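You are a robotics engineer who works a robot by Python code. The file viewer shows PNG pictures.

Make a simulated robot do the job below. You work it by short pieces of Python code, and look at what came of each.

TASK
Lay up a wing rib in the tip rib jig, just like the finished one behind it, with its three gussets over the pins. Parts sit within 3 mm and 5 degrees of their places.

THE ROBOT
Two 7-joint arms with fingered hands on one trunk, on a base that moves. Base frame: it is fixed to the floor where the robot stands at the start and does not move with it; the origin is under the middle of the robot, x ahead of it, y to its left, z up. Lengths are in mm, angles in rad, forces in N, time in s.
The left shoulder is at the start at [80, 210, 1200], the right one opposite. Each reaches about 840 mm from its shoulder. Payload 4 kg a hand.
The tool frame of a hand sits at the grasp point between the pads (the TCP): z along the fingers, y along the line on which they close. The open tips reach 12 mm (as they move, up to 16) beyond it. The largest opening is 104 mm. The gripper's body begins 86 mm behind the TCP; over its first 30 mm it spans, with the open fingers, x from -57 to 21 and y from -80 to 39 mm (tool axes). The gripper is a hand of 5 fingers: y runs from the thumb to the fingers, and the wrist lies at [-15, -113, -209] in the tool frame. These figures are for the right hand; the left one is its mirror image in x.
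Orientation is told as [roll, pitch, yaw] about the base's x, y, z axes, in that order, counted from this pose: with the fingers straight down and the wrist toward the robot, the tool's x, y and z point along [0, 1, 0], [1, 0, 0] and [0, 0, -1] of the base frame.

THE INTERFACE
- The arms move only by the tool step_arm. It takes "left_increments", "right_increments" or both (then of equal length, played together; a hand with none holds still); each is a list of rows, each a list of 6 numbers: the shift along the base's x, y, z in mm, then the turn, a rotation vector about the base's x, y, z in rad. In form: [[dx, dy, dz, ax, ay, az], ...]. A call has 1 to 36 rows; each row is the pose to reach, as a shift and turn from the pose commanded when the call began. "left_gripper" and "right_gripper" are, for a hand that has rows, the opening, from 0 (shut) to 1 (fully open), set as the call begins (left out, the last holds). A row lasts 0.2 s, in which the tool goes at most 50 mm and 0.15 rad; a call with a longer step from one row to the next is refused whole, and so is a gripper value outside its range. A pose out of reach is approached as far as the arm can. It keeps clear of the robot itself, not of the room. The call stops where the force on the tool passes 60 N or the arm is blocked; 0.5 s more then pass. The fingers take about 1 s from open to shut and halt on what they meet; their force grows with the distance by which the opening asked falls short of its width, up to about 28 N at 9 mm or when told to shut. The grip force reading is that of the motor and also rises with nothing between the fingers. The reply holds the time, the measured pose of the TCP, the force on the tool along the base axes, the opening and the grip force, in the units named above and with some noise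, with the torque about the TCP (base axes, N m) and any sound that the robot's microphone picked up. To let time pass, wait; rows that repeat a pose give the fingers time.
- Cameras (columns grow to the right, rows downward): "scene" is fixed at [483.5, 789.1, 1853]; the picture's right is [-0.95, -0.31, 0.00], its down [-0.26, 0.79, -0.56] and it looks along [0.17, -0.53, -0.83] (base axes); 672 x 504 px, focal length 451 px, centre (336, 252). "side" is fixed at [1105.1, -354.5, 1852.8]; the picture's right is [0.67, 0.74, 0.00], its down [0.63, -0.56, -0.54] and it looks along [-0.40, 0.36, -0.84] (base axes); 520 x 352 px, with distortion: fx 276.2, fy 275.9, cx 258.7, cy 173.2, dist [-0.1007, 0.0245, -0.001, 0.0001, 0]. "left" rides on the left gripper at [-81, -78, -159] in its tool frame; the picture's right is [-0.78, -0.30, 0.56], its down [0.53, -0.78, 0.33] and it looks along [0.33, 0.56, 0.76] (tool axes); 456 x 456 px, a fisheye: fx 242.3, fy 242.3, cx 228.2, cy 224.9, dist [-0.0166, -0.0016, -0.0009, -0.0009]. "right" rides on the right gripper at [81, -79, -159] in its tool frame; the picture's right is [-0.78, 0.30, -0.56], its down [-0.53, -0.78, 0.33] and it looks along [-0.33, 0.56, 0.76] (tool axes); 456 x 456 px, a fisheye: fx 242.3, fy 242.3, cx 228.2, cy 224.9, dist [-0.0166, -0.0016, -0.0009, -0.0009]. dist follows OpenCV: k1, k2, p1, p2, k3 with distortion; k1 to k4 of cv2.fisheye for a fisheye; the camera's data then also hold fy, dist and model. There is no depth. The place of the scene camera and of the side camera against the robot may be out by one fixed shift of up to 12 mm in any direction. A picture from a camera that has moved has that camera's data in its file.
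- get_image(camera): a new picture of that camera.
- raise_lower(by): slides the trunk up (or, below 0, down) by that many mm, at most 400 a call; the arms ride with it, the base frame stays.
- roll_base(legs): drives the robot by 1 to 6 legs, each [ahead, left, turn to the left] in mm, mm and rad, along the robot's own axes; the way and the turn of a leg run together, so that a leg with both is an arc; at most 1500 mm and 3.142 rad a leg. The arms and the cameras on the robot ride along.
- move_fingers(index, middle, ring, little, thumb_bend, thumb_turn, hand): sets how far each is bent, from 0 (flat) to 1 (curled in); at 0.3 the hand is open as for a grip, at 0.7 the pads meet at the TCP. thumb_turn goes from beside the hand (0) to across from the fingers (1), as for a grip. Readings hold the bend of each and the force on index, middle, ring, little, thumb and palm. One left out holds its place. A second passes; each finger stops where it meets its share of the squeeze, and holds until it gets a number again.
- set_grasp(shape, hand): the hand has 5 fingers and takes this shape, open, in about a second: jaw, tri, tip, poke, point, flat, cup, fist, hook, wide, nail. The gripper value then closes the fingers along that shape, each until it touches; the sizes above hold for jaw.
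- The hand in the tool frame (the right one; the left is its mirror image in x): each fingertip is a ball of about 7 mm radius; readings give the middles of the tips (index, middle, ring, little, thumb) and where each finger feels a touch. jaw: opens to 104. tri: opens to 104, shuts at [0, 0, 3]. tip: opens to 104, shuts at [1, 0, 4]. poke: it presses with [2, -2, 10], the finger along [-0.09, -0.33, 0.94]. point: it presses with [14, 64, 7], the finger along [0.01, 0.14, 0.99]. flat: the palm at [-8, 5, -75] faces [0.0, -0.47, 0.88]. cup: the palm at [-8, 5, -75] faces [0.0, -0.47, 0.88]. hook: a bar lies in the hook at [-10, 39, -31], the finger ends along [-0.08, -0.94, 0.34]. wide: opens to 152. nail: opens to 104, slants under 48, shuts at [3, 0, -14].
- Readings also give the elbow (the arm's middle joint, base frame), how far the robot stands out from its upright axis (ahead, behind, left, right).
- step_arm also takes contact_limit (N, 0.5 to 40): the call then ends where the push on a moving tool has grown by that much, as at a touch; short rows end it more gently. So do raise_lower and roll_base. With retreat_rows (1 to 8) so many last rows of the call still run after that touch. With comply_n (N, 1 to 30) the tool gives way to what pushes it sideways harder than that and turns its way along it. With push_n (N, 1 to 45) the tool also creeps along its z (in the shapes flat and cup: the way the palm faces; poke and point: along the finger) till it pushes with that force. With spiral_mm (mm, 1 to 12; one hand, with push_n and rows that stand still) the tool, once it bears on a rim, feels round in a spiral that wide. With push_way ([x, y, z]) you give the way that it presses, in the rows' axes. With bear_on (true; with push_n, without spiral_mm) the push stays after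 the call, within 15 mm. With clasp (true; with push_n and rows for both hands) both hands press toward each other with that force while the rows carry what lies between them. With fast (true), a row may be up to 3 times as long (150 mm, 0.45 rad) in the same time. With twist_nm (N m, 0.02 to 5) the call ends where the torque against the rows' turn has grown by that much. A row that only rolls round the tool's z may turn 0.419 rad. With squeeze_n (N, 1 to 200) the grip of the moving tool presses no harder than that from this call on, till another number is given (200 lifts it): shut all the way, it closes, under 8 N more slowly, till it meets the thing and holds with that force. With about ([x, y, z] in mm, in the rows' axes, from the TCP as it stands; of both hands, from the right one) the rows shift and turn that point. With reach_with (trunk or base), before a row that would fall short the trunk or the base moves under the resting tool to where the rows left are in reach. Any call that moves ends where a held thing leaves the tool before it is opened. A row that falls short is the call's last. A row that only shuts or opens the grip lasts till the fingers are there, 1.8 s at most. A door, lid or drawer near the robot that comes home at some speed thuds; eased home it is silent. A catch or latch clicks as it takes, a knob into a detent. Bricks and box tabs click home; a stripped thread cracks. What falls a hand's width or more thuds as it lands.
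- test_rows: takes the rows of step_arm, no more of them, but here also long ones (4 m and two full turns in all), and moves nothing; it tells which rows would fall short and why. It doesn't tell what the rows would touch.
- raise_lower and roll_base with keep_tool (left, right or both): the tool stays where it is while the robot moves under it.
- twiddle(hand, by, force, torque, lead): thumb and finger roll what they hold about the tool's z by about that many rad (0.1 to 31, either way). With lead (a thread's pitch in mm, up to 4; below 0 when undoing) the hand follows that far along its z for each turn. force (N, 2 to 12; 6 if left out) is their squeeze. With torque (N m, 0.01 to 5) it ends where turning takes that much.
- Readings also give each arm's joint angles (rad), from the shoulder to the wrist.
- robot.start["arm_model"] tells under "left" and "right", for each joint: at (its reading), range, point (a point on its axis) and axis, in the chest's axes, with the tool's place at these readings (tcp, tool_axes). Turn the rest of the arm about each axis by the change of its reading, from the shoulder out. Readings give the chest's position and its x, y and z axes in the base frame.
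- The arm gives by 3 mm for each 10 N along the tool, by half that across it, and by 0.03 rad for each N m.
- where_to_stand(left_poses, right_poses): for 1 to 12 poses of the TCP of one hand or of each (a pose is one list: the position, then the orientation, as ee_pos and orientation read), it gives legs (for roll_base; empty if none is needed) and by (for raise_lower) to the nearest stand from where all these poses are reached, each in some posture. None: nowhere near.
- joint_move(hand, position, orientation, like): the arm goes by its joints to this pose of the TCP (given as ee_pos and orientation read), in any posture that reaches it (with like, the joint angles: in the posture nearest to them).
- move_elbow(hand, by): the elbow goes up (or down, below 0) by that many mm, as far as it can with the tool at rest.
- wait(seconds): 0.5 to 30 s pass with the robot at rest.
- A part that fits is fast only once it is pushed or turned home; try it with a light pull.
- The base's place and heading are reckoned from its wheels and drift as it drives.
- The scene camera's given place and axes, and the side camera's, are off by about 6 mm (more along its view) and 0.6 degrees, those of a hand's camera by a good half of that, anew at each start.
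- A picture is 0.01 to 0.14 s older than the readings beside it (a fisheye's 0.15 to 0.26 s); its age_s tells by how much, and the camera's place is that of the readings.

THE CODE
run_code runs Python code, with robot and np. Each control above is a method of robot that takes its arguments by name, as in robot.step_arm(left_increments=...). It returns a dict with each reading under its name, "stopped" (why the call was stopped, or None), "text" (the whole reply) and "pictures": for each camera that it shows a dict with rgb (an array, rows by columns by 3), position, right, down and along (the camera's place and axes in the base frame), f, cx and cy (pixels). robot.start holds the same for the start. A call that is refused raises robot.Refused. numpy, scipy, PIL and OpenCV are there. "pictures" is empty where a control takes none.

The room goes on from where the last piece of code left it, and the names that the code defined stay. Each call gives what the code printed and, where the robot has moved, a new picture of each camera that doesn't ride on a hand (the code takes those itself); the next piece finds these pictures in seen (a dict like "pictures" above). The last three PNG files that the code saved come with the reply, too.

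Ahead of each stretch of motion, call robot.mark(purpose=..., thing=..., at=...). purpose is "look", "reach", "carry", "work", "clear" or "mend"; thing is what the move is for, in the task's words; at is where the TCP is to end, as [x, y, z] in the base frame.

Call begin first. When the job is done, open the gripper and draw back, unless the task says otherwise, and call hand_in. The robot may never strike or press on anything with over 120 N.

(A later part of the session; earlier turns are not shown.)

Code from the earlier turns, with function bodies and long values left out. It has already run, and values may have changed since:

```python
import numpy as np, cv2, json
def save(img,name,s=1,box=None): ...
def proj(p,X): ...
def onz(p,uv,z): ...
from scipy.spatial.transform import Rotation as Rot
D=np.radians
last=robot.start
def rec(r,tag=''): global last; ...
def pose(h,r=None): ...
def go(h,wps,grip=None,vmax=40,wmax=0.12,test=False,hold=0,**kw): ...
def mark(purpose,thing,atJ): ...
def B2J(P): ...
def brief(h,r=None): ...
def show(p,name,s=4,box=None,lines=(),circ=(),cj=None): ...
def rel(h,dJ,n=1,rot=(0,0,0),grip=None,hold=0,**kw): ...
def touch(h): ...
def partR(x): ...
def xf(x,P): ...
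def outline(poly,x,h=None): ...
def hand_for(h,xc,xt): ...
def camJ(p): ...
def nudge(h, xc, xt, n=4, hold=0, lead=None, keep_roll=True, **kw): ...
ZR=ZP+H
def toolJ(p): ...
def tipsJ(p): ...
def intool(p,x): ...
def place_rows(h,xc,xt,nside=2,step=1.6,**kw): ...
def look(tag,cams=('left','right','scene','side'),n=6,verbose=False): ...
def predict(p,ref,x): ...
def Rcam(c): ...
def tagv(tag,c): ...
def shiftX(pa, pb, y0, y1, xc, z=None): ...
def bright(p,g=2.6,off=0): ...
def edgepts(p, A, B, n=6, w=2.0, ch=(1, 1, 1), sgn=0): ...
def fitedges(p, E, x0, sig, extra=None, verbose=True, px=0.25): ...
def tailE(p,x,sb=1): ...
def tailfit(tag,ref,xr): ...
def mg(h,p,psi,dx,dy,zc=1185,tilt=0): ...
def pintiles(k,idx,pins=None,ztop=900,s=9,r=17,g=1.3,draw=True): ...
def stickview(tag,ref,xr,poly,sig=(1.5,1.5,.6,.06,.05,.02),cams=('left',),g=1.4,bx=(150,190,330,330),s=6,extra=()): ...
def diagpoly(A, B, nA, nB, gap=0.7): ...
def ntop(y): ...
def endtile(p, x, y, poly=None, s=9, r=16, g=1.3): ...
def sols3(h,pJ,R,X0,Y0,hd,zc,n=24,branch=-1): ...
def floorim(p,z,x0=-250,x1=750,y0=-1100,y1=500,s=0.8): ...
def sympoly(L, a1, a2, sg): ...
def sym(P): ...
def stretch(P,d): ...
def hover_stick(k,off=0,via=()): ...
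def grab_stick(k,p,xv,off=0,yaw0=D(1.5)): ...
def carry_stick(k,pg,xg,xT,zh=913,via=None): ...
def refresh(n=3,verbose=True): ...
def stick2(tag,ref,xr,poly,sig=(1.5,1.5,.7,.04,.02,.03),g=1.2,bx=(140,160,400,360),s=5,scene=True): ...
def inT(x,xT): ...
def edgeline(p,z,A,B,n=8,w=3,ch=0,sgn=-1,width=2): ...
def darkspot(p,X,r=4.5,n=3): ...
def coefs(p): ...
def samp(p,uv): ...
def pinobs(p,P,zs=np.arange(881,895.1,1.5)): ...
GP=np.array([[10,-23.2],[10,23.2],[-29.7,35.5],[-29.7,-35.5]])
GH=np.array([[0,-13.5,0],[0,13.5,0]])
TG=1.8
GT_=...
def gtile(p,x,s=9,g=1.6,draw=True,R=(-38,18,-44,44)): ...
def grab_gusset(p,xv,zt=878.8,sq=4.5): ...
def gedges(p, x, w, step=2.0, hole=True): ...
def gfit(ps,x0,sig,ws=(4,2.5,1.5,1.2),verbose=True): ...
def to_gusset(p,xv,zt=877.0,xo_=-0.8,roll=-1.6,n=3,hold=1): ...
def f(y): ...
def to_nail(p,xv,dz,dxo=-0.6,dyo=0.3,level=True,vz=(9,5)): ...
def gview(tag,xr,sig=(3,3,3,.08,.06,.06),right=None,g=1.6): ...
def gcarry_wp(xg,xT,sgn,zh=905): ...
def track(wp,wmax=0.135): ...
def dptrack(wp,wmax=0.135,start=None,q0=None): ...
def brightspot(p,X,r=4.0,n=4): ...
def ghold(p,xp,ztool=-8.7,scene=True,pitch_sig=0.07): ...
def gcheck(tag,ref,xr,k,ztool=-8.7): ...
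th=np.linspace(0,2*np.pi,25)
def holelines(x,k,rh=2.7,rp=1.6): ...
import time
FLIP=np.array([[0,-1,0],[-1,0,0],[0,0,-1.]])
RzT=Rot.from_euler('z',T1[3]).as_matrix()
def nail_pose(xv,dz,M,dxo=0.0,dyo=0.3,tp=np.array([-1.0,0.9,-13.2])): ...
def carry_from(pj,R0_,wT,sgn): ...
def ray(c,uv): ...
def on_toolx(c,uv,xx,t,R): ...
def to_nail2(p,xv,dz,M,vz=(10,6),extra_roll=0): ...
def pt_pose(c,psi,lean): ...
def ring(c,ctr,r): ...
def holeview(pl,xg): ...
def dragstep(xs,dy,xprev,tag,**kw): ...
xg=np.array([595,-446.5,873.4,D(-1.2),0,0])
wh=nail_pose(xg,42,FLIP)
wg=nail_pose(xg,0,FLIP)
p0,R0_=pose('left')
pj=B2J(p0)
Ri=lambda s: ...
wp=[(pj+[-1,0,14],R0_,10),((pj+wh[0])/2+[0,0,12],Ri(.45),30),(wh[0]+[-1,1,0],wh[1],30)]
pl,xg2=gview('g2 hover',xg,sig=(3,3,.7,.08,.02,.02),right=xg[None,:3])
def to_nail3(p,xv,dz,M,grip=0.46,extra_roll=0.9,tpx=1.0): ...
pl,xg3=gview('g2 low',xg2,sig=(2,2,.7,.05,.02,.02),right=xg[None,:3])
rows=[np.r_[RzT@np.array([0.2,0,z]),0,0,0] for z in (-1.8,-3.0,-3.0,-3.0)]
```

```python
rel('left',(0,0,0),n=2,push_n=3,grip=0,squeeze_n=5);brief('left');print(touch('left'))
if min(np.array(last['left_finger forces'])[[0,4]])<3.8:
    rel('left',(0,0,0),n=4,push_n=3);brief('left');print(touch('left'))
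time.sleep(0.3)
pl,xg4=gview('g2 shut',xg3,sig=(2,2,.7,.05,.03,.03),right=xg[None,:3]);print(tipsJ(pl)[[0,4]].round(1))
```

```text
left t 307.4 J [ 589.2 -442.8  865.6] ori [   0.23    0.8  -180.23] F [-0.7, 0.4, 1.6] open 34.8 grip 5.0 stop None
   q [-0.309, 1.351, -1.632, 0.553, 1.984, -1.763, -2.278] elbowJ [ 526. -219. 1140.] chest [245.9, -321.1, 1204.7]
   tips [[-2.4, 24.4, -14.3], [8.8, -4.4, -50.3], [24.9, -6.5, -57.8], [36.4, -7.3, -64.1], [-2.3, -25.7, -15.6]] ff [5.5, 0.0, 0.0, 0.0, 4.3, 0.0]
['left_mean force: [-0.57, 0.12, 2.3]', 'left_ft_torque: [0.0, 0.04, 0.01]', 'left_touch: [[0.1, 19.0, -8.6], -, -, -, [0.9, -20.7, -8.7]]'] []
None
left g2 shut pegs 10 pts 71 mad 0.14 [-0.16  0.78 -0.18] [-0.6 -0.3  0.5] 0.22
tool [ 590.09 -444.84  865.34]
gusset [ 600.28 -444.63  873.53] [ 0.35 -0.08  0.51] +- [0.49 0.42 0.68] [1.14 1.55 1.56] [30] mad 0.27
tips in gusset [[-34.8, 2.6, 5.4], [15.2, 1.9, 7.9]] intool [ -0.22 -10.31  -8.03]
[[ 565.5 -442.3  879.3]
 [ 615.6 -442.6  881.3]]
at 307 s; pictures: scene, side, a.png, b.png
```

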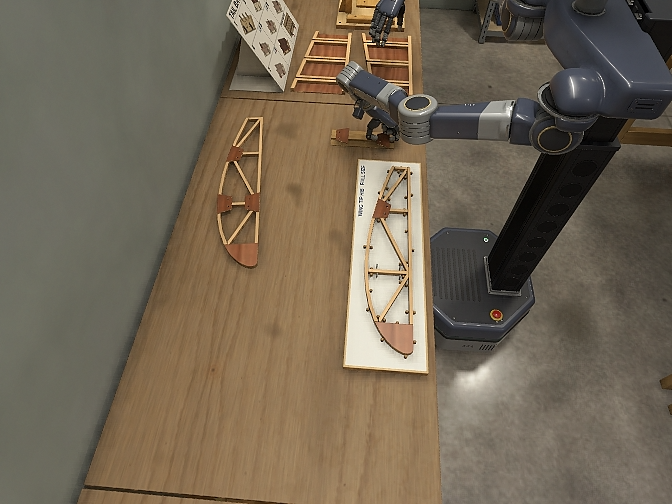

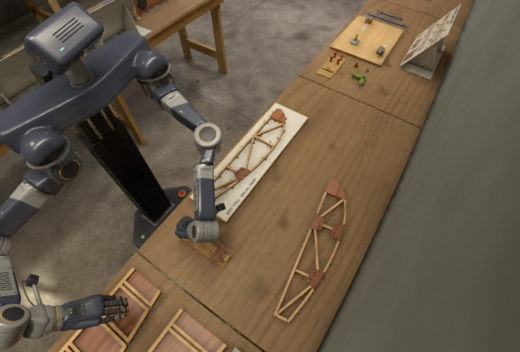

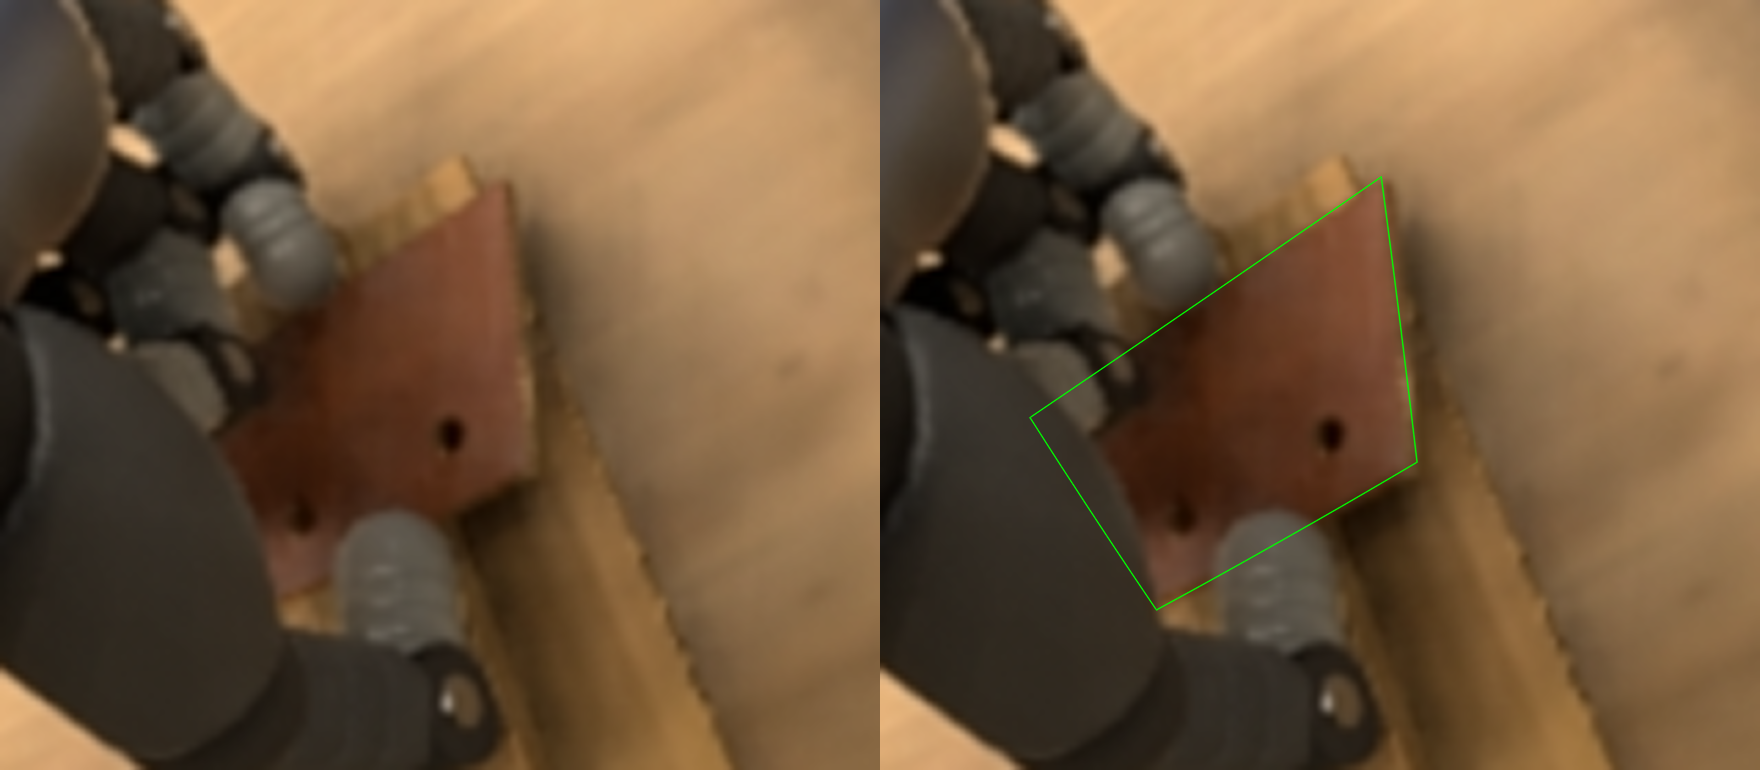

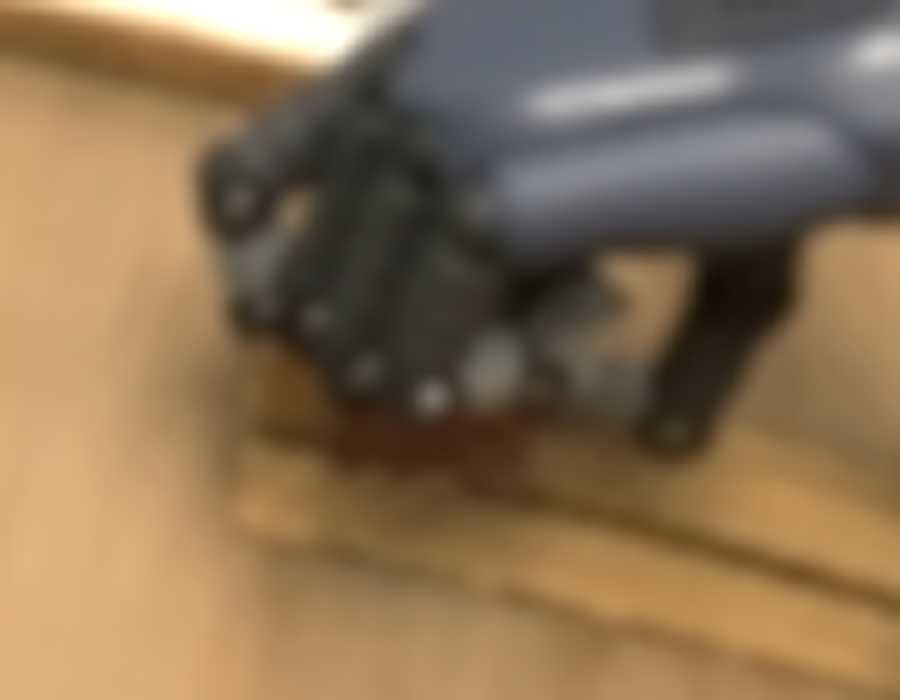

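```python
xt=GT_[2].copy();xt[2]=903
mark('carry','gusset',hand_for('left',xg4,GT_[2])[0])
ref=pl
rel('left',(0,0,15),n=3,hold=1);brief('left');print(touch('left'));time.sleep(0.3)
pl=look('g2 lifted',cams=('left',),n=16,verbose=True)['left'];xp=predict(pl,ref,xg4);xg5,Hs=ghold(pl,xp);print(intool(pl,xg5)[0].round(2))
save(np.hstack([show(bright(pl,1.6),None,5.5,box=(160,190,320,330)),show(bright(pl,1.6),None,5.5,box=(160,190,320,330),lines=outline(GP,xg5,TG)[:1])]),'a.png')
wc=gcarry_wp(xg5,GT_[2],1,zh=904);dptrack(wc);go('left',wc,test=True,wmax=0.125,hold=2)
```

```text
left t 308.6 J [ 588.1 -442.   880.4] ori [   0.23    0.8  -180.35] F [0.4, -0.8, 0.7] open 34.2 grip 5.1 stop None
   q [-0.293, 1.372, -1.614, 0.588, 1.984, -1.78, -2.25] elbowJ [ 525. -215. 1146.] chest [245.9, -321.2, 1204.7]
   tips [[-2.4, 24.4, -14.3], [9.1, -3.5, -56.2], [24.9, -6.1, -63.0], [36.1, -7.5, -68.7], [-1.3, -26.0, -14.3]] ff [4.5, 0.0, 0.0, 0.0, 4.4, 0.1]
['left_ft_torque: [-0.01, 0.0, 0.01]', 'left_touch: [[1.0, 19.3, -8.1], -, -, -, [1.7, -21.4, -6.8]]'] []
None
left g2 lifted pegs 11 pts 76 mad 0.11 [0.83 1.02 1.09] [-1.2  0.  -0.8] 0.17
gusset [ 600.27 -442.8   888.08] [-1.53 -1.39  0.47] +- [0.31 0.43 0.15] [1.48 2.76 0.8 ] [28] mad 0.2
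holes by outline [[599.91, -456.3, 888.4], [600.63, -429.31, 887.75]] seen [[599.83, -457.41, 887.5], [601.84, -420.46, 886.85]] [108, 22]
[ -1.52 -10.12  -8.51]
best 0.29
   0.3 [-0.29  1.46 -1.89  0.6   2.26 -1.71 -2.29] [ 531. -219. 1179.]
   0.48 [ 0.16  1.49 -1.71  1.06  2.19 -1.52 -1.8 ] [ 531.  -86. 1182.]
   0.6 [ 0.67  1.3  -1.49  1.46  1.89 -1.41 -1.26] [ 452.   44. 1125.]
   0.57 [ 1.08  1.04 -1.31  1.7   1.53 -1.43 -0.82] [ 342.   83. 1050.]
   0.43 [ 1.44  1.09 -1.45  1.81  1.37 -1.2  -0.4 ] [ 254.  114. 1066.]
   0.3 [ 1.57  1.46 -1.79  1.8   1.24 -0.77  0.29] [ 219.  147. 1176.]
   0.3 [ 1.57  1.45 -1.84  1.77  1.15 -0.74  0.42] [ 219.  146. 1174.]
33 every row is in reach
left fingertips at the last pose, as now bent (base frame): [[598.0, 195.0, 908.0], [570.0, 197.0, 951.0], [562.0, 211.0, 957.0], [557.0, 223.0, 963.0], [550.0, 179.0, 909.0]]
at 309 s; pictures: scene, side, a.png
```

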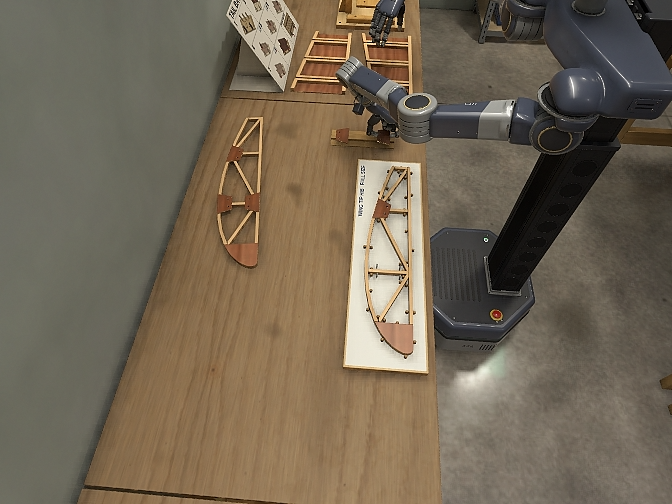

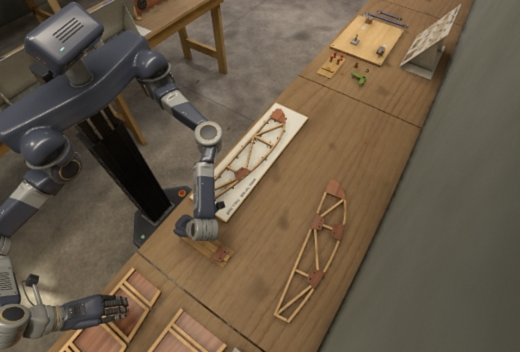

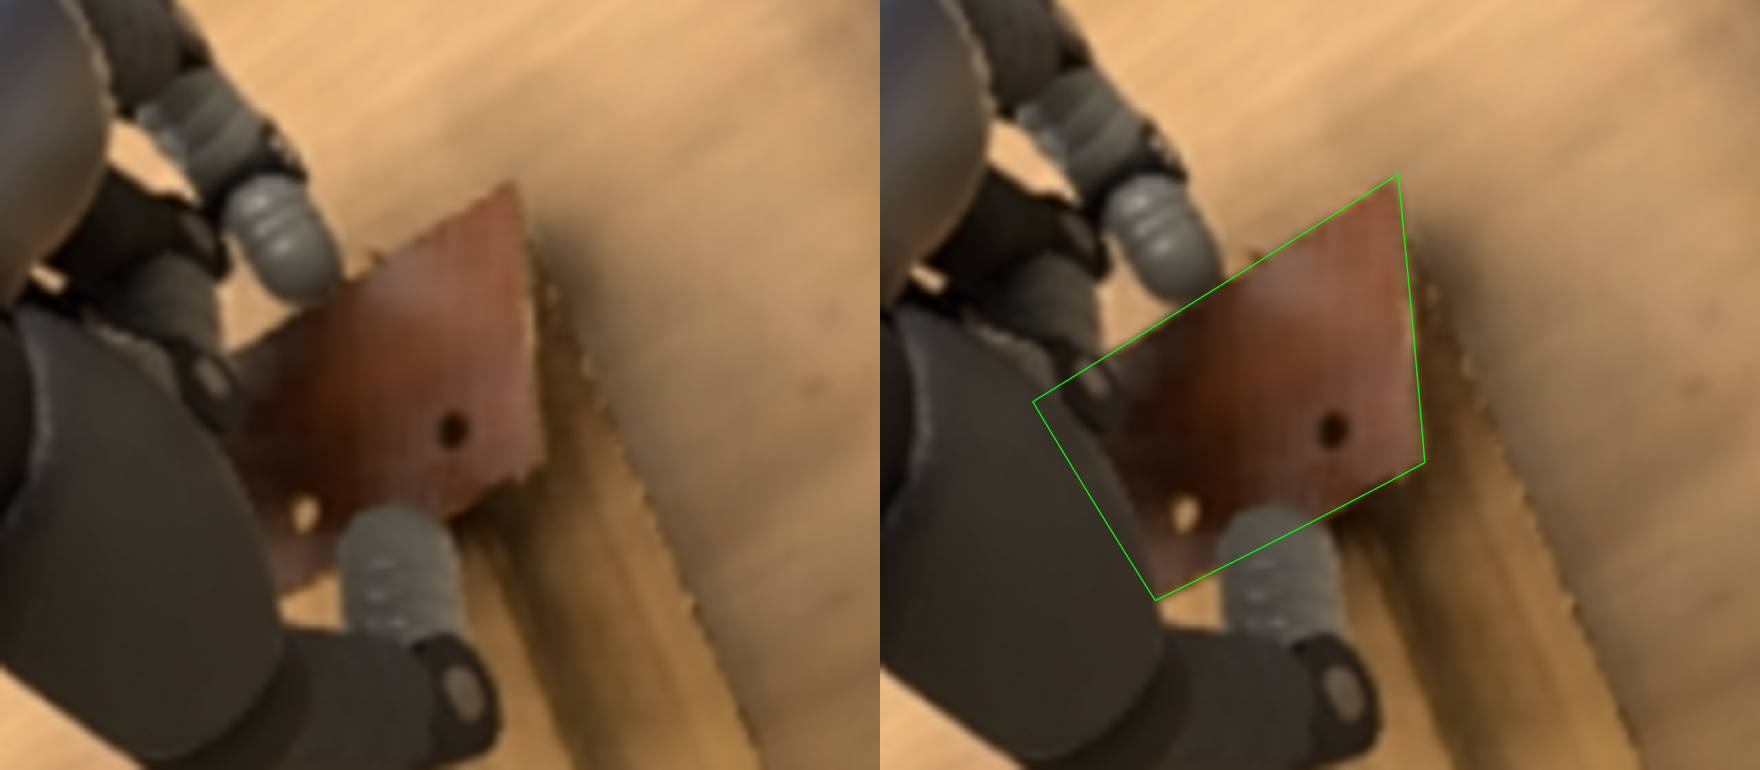

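```python
xg5[3]=D(-0.8);xg5[4]=0
wc=gcarry_wp(xg5,GT_[2],1,zh=906);ref=pl
go('left',wc,wmax=0.125,hold=2);brief('left');print(touch('left'));time.sleep(0.3)
pl,x,Hs=gcheck('g2 over',ref,xg5,2);print(intool(pl,x)[0].round(2))
```

```text
left t 315.8 J [610.2  49.  897.1] ori [0.57 1.2  2.71] F [-0.2, 0.7, -0.4] open 34.1 grip 4.5 stop None
   q [1.546, 1.539, -1.887, 1.796, 1.166, -0.691, 0.487] elbowJ [ 227.  152. 1196.] chest [244.3, -318.9, 1199.1]
   tips [[-2.4, 24.4, -14.3], [9.1, -3.5, -56.2], [25.4, -4.5, -63.7], [36.1, -7.5, -68.7], [-1.3, -26.0, -14.3]] ff [4.1, 0.0, 0.0, 0.0, 4.2, 0.0]
['left_mean force: [-0.09, 0.28, -0.02]', 'left_ft_torque: [0.0, -0.01, 0.03]', 'left_touch: [[2.2, 19.1, -7.3], -, -, -, [1.5, -21.3, -6.7]]'] []
None
left g2 over pegs 19 pts 124 mad 0.16 [ 3.11 -0.52 -1.  ] [-0.8 -0.  -2.3] 0.12
pred [598.67  44.22 906.15] [-177.82   -0.2     0.18]
gusset [598.23  45.63 906.23] [-181.65   -2.14   -0.17] +- [0.28 0.39 0.15] [1.35 2.54 0.77] [36] mad 0.12
holes by outline [[598.62, 59.12, 906.73], [597.84, 32.15, 905.72]] seen [[598.68, 59.38, 905.83], [593.85, 24.49, 904.82]] [95, 6]
pins [[596.66, 63.84], [597.64, 36.86]] off [[2.02, -4.46], [-3.8, -12.37]] [ 1.08 -4.72]
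[ -0.08 -10.49  -8.57]
at 316 s; pictures: scene, side, a.png
```

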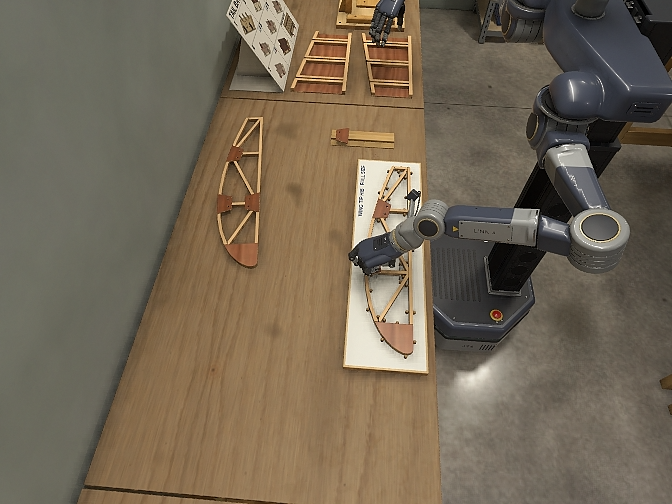

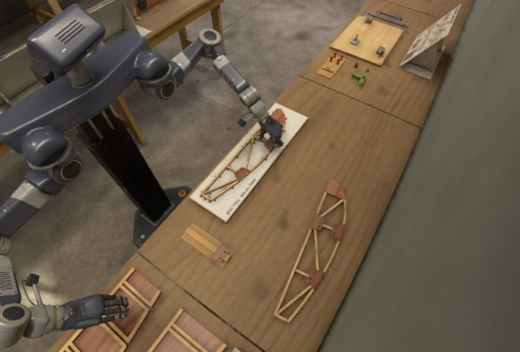

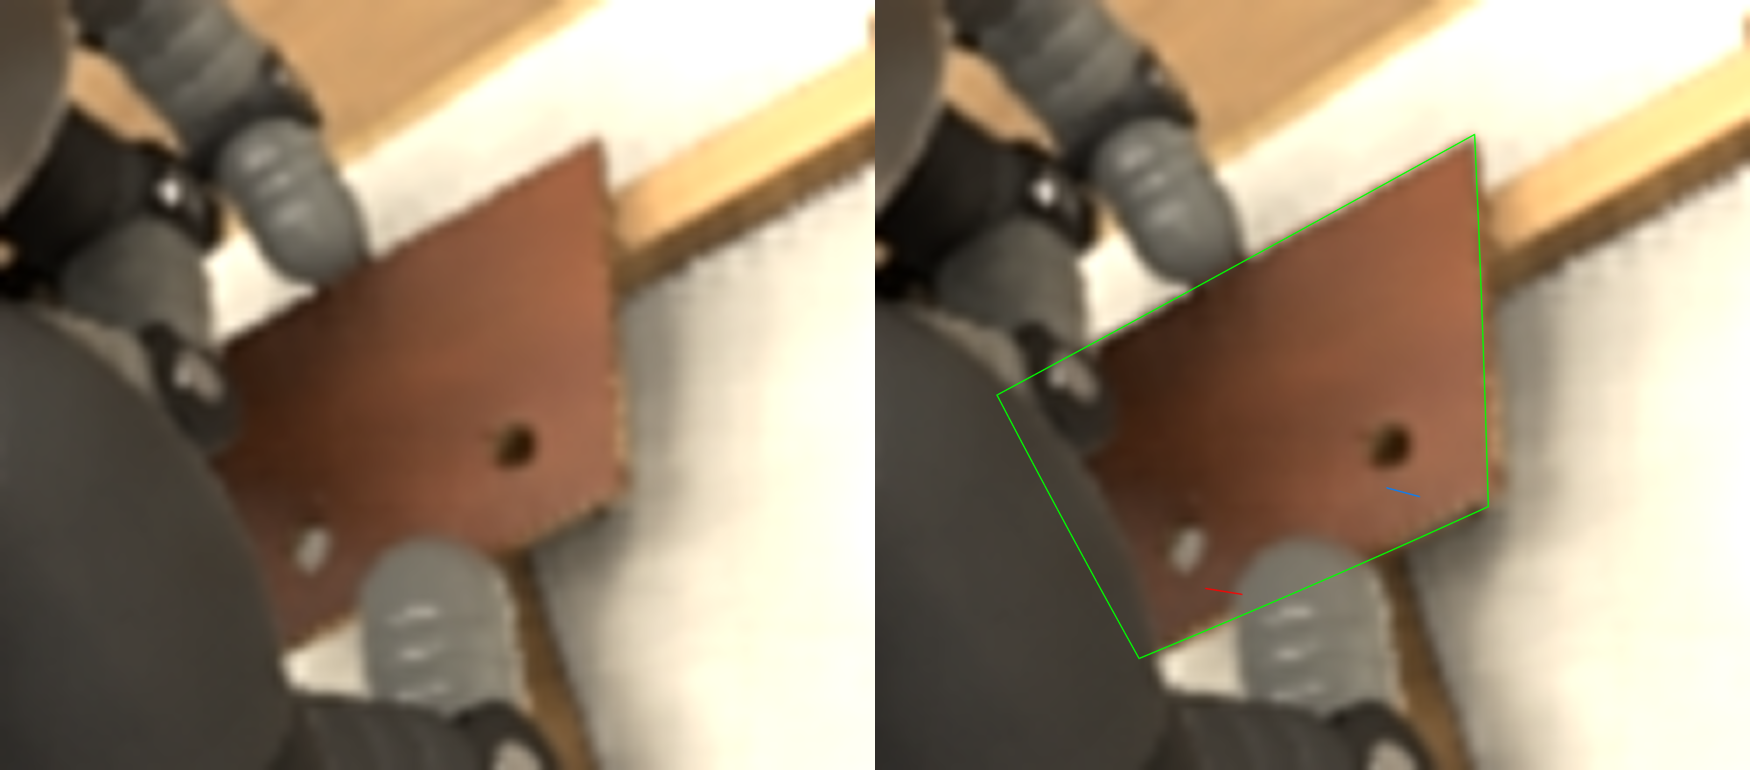

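```python
def holespots(p,x,w=4):
    c=camJ(p);out=[];I=p['f32']
    for q in xf(x,GH-[0,0,TG/2]):
        u=proj(c,q[None])[0];i0,j0=int(round(u[1])),int(round(u[0]));yy,xx=np.mgrid[i0-7:i0+8,j0-7:j0+8];P=I[yy,xx];rr=np.hypot(xx-u[0],yy-u[1])
        ringm=(rr>4.6)&(rr<6.6)&(P[...,1]/P[...,0]<0.72);A=np.c_[np.ones(ringm.sum()),xx[ringm]-j0,yy[ringm]-i0];co=np.linalg.lstsq(A,P[ringm],rcond=None)[0]
        bg=co[0]+(xx-j0)[...,None]*co[1]+(yy-i0)[...,None]*co[2];e=np.linalg.norm(P-bg,axis=2)*(rr<4.6);e=np.maximum(e-.35*e.max(),0)
        out.append(onz(c,[[(e*xx).sum()/e.sum(),(e*yy).sum()/e.sum()]],q[2])[0])
    return np.array(out)
x,_=ghold(pl,x,ztool=-8.2,pitch_sig=0.04);Hs=holespots(pl,x);dv=Hs[1]-Hs[0];print(Hs.round(2),np.degrees(np.arctan2(-dv[0],dv[1])).round(2),np.linalg.norm(dv).round(2))
x1=gfit([pl],x,(2,2,3,.05,.1,.05));print(intool(pl,x1)[0].round(2))
```

```text
gusset [598.52  45.77 905.73] [-181.63   -1.99   -0.25] +- [0.26 0.38 0.15] [1.07 1.87 0.75] [38] mad 0.11
holes by outline [[598.9, 59.26, 906.2], [598.14, 32.29, 905.26]] seen [[598.9, 59.73, 905.3], [594.06, 24.5, 904.36]] [93, 6]
[[599.06  59.6  905.3 ]
 [598.83  31.37 904.36]] 179.54 28.25
gusset [598.51  45.69 905.84] [-181.62   -1.91   -0.5 ] +- [0.86 0.74 2.  ] [1.55 2.88 1.8 ] [38] mad 0.11
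[ -0.04 -10.2   -8.19]
at 316 s; pictures: none, as the robot has not moved
```

```python
xc=x.copy();xc[:2]=[598.7,45.65];xc[3]=D(178.9);xc[4]=D(-1.5);xc[5]=0
xt=GT_[2].copy();xt[2]=901.5;ref=pl
nudge('left',xc,xt,n=4,hold=2,lead=0.75);brief('left');print(touch('left'));time.sleep(0.3)
def gcheck2(tag,ref,xr,k,ztool=-8.2,ps=0.05):
    p=look(tag,cams=('left',),n=24,verbose=True)['left'];xp=predict(p,ref,xr);print('pred',xp[:3].round(2),np.degrees(xp[3:]).round(2))
    x,_=ghold(p,xp,ztool,pitch_sig=ps);Hs=holespots(p,x);P_=xf(GT_[k],GH)[:,:2]
    print('off by spots',(Hs[:,:2]-P_).round(2).tolist(),'by outline',(xf(x,GH)[:,:2]-P_).round(2).tolist(),'intool',intool(p,x)[0].round(2))
    pins=[np.array([[*q[:2],ZR],[*q[:2],897.7]]) for q in xf(GT_[k],GH)];hl=[xf(x,h+np.c_[2.7*np.cos(th),2.7*np.sin(th),0*th]) for h in GH]
    save(np.hstack([show(bright(p,1.5),None,8,box=(180,210,285,315)),show(bright(p,1.5),None,8,box=(180,210,285,315),lines=outline(GP,x,TG)[:1]+pins+hl)]),'a.png');return p,x,Hs
pl,x,Hs=gcheck2('g2 low',ref,xc,2)
```

```text
left t 317.1 J [607.6  53.8 891.9] ori [-1.09  1.26  5.75] F [-0.3, 0.1, 0.1] open 33.7 grip 4.8 stop None
   q [1.56, 1.517, -1.888, 1.784, 1.152, -0.696, 0.527] elbowJ [ 221.  151. 1189.] chest [244.2, -319.0, 1199.1]
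   tips [[-2.4, 24.4, -14.3], [9.1, -3.5, -56.2], [25.4, -4.5, -63.7], [36.1, -7.5, -68.7], [-3.1, -25.6, -14.5]] ff [4.6, 0.0, 0.0, 0.0, 4.5, 0.1]
['left_mean force: [-0.64, 0.01, 0.55]', 'left_ft_torque: [0.01, 0.01, -0.04]', 'left_touch: [[1.0, 18.8, -7.8], -, -, -, [0.5, -20.9, -7.3]]'] []
None
left g2 low pegs 16 pts 121 mad 0.14 [ 1.43 -0.96 -2.09] [-0.9  0.6 -2.7] 0.1
pred [597.16  50.22 901.04] [-178.05   -0.01    0.03]
gusset [597.    48.67 900.96] [-175.52    1.46   -0.08] +- [0.24 0.38 0.15] [1.31 2.23 0.7 ] [40] mad 0.1
holes by outline [[595.94, 62.12, 900.61], [598.05, 35.21, 901.3]] seen [[595.99, 63.73, 899.71], [597.03, 35.14, 900.4]] [93, 51]
off by spots [[-0.56, -0.13], [1.12, -1.06]] by outline [[-0.71, -1.72], [0.41, -1.64]] intool [ -1.62 -10.33  -7.97]
at 317 s; pictures: scene, side, a.png
```

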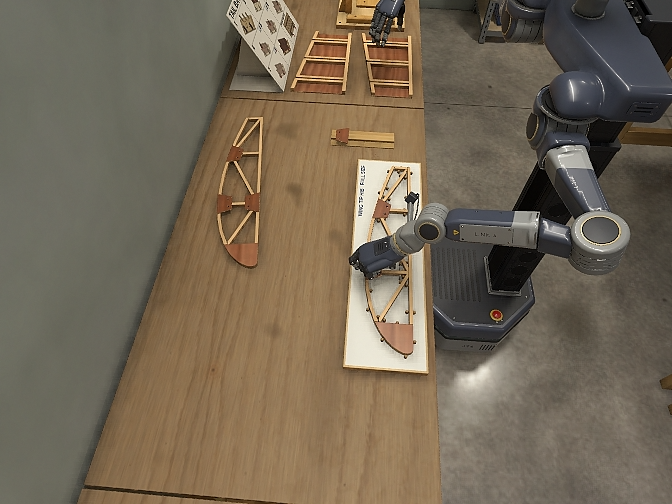

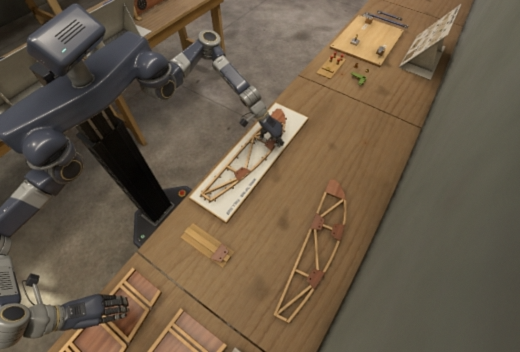

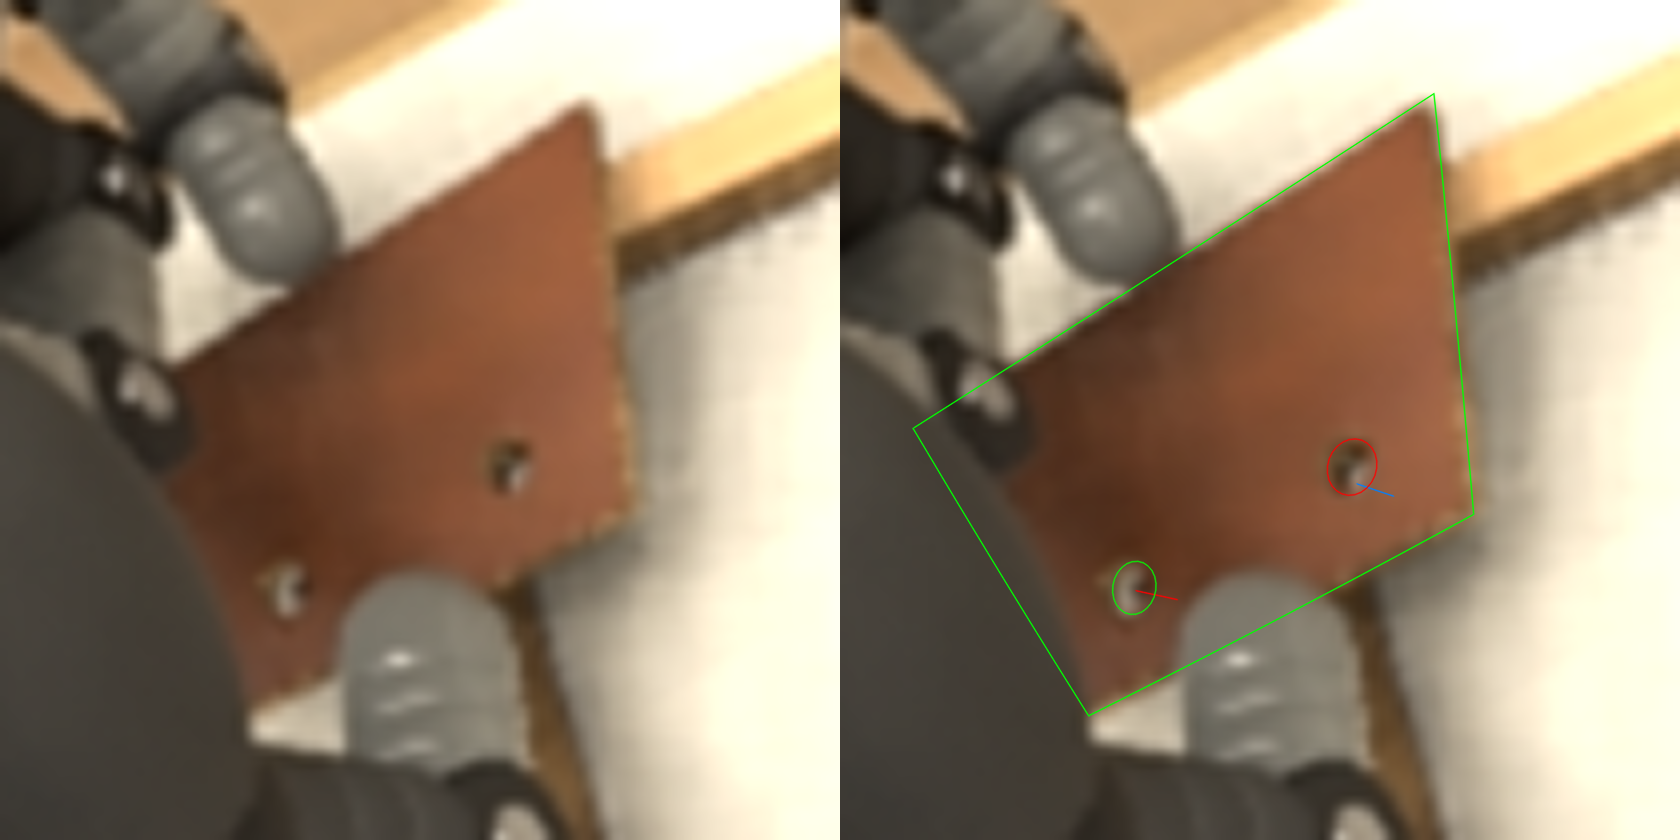

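```python
xc=x.copy();xc[1]+=0.2;xc[4]=D(1.0);xc[5]=0
xt=GT_[2].copy();xt[2]=896.5;ref=pl
place_rows('left',xc,xt,nside=2,step=1.2,contact_limit=2.0);brief('left');print(touch('left'));time.sleep(0.5)
pl,x,Hs=gcheck2('g2 on pins',ref,x,2,ps=0.12)
```

```text
Traceback (most recent call last):
  File "code212", line 3, in <module>
    place_rows('left',xc,xt,nside=2,step=1.2,contact_limit=2.0);brief('left');print(touch('left'));time.sleep(0.5)
    ~~~~~~~~~~^^^^^^^^^^^^^^^^^^^^^^^^^^^^^^^^^^^^^^^^^^^^^^^^^
  File "code55", line 11, in place_rows
    return rec(robot.step_arm(**{h+'_increments':np.round(rows,5).tolist()},**kw))
               ~~~~~~~~~~~~~~^^^^^^^^^^^^^^^^^^^^^^^^^^^^^^^^^^^^^^^^^^^^^^^^^^^^
Refused: row 1 steps farther than a row can; nothing moved
at 317 s; pictures: scene, side
```

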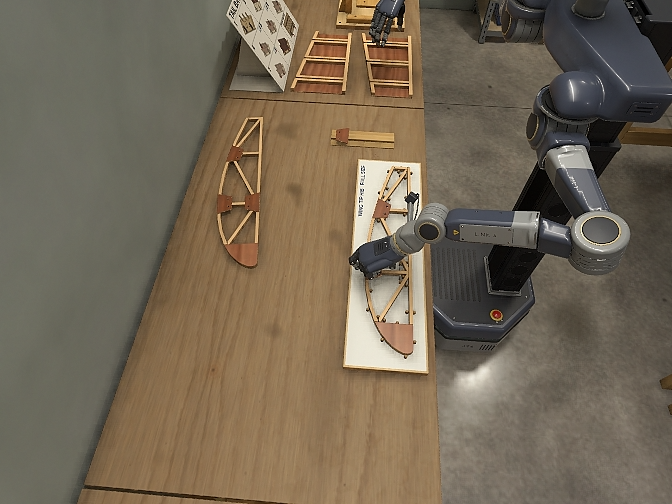

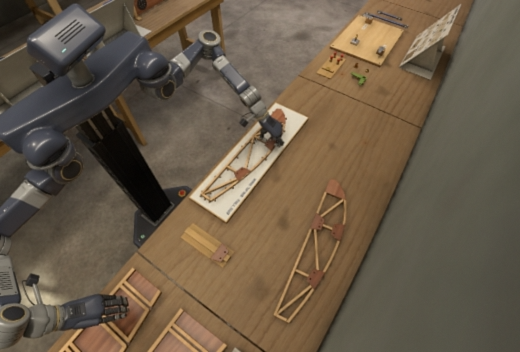

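```python
def unwrap(x,k): x=x.copy();x[3]=GT_[k][3]+(x[3]-GT_[k][3]+np.pi)%(2*np.pi)-np.pi;return x
xc=unwrap(xc,2);print(np.degrees(xc[3]))
place_rows('left',xc,xt,nside=2,step=1.2,contact_limit=2.0);brief('left');print(touch('left'));time.sleep(0.5)
pl,x,Hs=gcheck2('g2 on pins',ref,x,2,ps=0.12)
```

```text
184.4821303815339
left t 318.7 J [607.1  55.9 887.4] ori [-0.11  1.43  3.63] F [0.4, 0.2, -0.1] open 33.7 grip 5.2 stop None
   q [1.557, 1.515, -1.899, 1.773, 1.166, -0.681, 0.471] elbowJ [ 225.  153. 1191.] chest [244.3, -318.9, 1199.1]
   tips [[-2.4, 24.4, -14.3], [9.1, -3.5, -56.2], [25.4, -4.5, -63.7], [36.1, -7.5, -68.7], [-3.1, -25.6, -14.5]] ff [4.5, 0.0, 0.0, 0.0, 4.2, 0.1]
['left_ft_torque: [0.0, -0.02, 0.0]', 'left_touch: [[1.4, 18.9, -7.8], -, -, -, [1.2, -20.7, -6.9]]'] []
None
left g2 on pins pegs 17 pts 124 mad 0.16 [ 1.7  -1.56 -2.83] [-0.4 -0.9 -2.6] 0.09
pred [596.51  49.62 897.56] [-177.79    0.54   -0.23]
gusset [596.43  49.57 897.61] [-177.18   -1.33   -0.15] +- [0.27 0.46 0.15] [1.82 3.28 0.74] [36] mad 0.09
holes by outline [[595.77, 63.05, 897.92], [597.09, 36.09, 897.29]] seen [[595.21, 64.31, 897.02], [597.75, 37.17, 896.39]] [132, 107]
off by spots [[-1.65, 0.61], [0.31, -0.22]] by outline [[-0.89, -0.79], [-0.55, -0.77]] intool [ -1.68 -10.41  -8.02]
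at 319 s; pictures: scene, side, a.png
```

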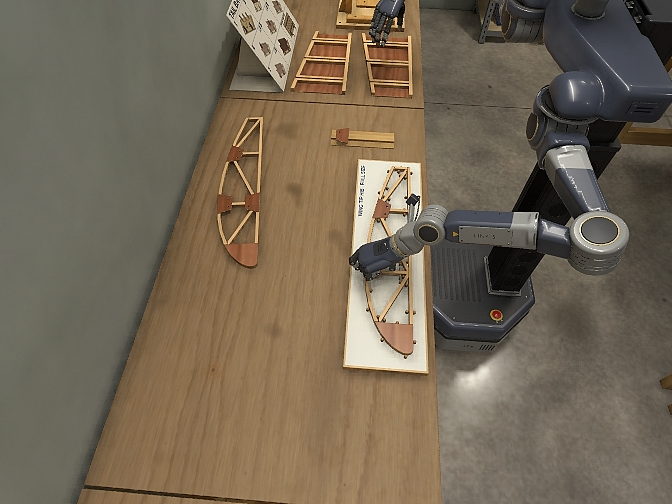

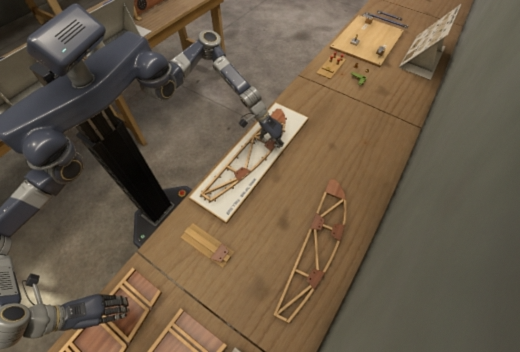

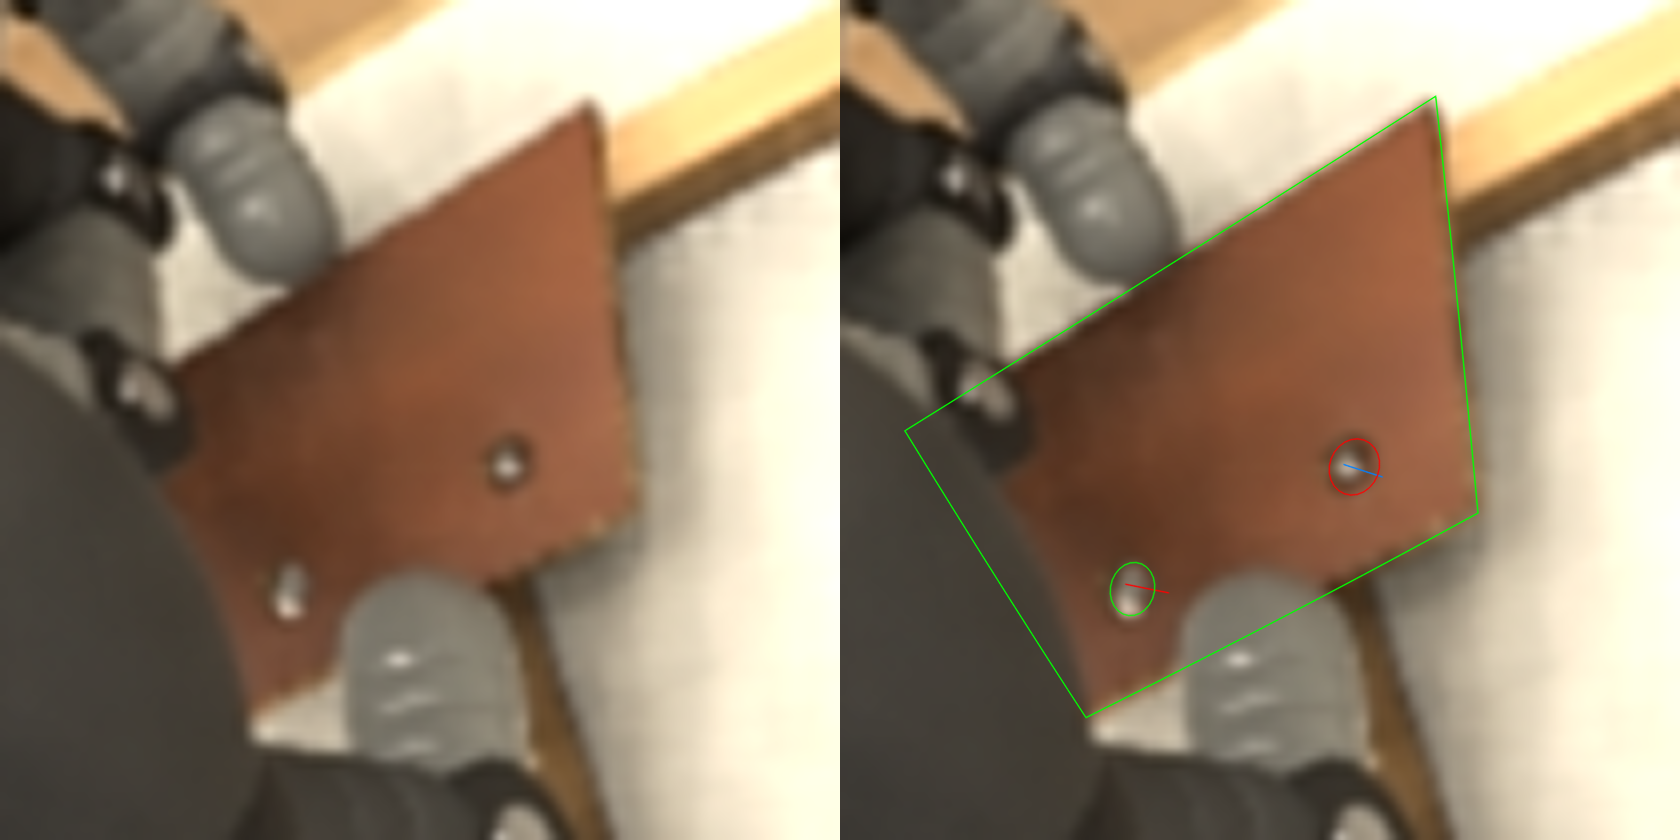

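```python
ref=pl
rel('left',(0.6,0.3,-6.6),n=5,hold=1,contact_limit=2.0);brief('left');print(touch('left'));time.sleep(0.5)
pl,x,Hs=gcheck2('g2 seated',ref,x,2,ps=0.08);print(tipsJ(pl)[[0,4]].round(1))
```

```text
left t 320.2 J [608.5  55.2 885.4] ori [-0.11  1.38  3.46] F [-0.5, 0.2, 0.9] open 33.7 grip 5.1 stop stopped in row 5 (left hand): the force on the tool changed by as much as was asked; the commanded pose now lies on the row's line, as far along as the tool got
   q [1.555, 1.508, -1.901, 1.768, 1.159, -0.679, 0.471] elbowJ [ 223.  153. 1188.] chest [244.2, -319.0, 1199.1]
   tips [[-2.0, 22.9, -13.0], [9.1, -3.5, -56.2], [25.4, -4.5, -63.7], [36.1, -7.5, -68.7], [-3.1, -25.6, -14.5]] ff [4.6, 0.0, 0.1, 0.1, 4.6, 0.0]
['left_ft_torque: [0.0, 0.01, 0.01]', 'left_touch: [[0.7, 18.7, -8.1], -, -, -, [0.2, -20.9, -7.0]]'] []
None
left g2 seated pegs 17 pts 122 mad 0.14 [ 2.58 -0.54 -1.15] [-2.5 -0.5 -2.6] 0.12
pred [596.89  49.36 894.01] [-177.16   -1.3    -0.1 ]
gusset [597.01  49.06 893.97] [-176.88    1.34   -0.4 ] +- [0.3  0.43 0.15] [1.34 2.38 0.77] [36] mad 0.16
holes by outline [[596.27, 62.54, 893.65], [597.74, 35.58, 894.28]] seen [[597.05, 65.53, 892.75], [598.77, 38.52, 893.38]] [120, 150]
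off by spots [[0.42, 1.8], [1.21, 1.57]] by outline [[-0.38, -1.3], [0.1, -1.27]] intool [ -1.99 -10.32  -7.99]
[[630.3  51.2 898.2]
 [582.   47.  900.8]]
at 320 s; pictures: scene, side, a.png
```

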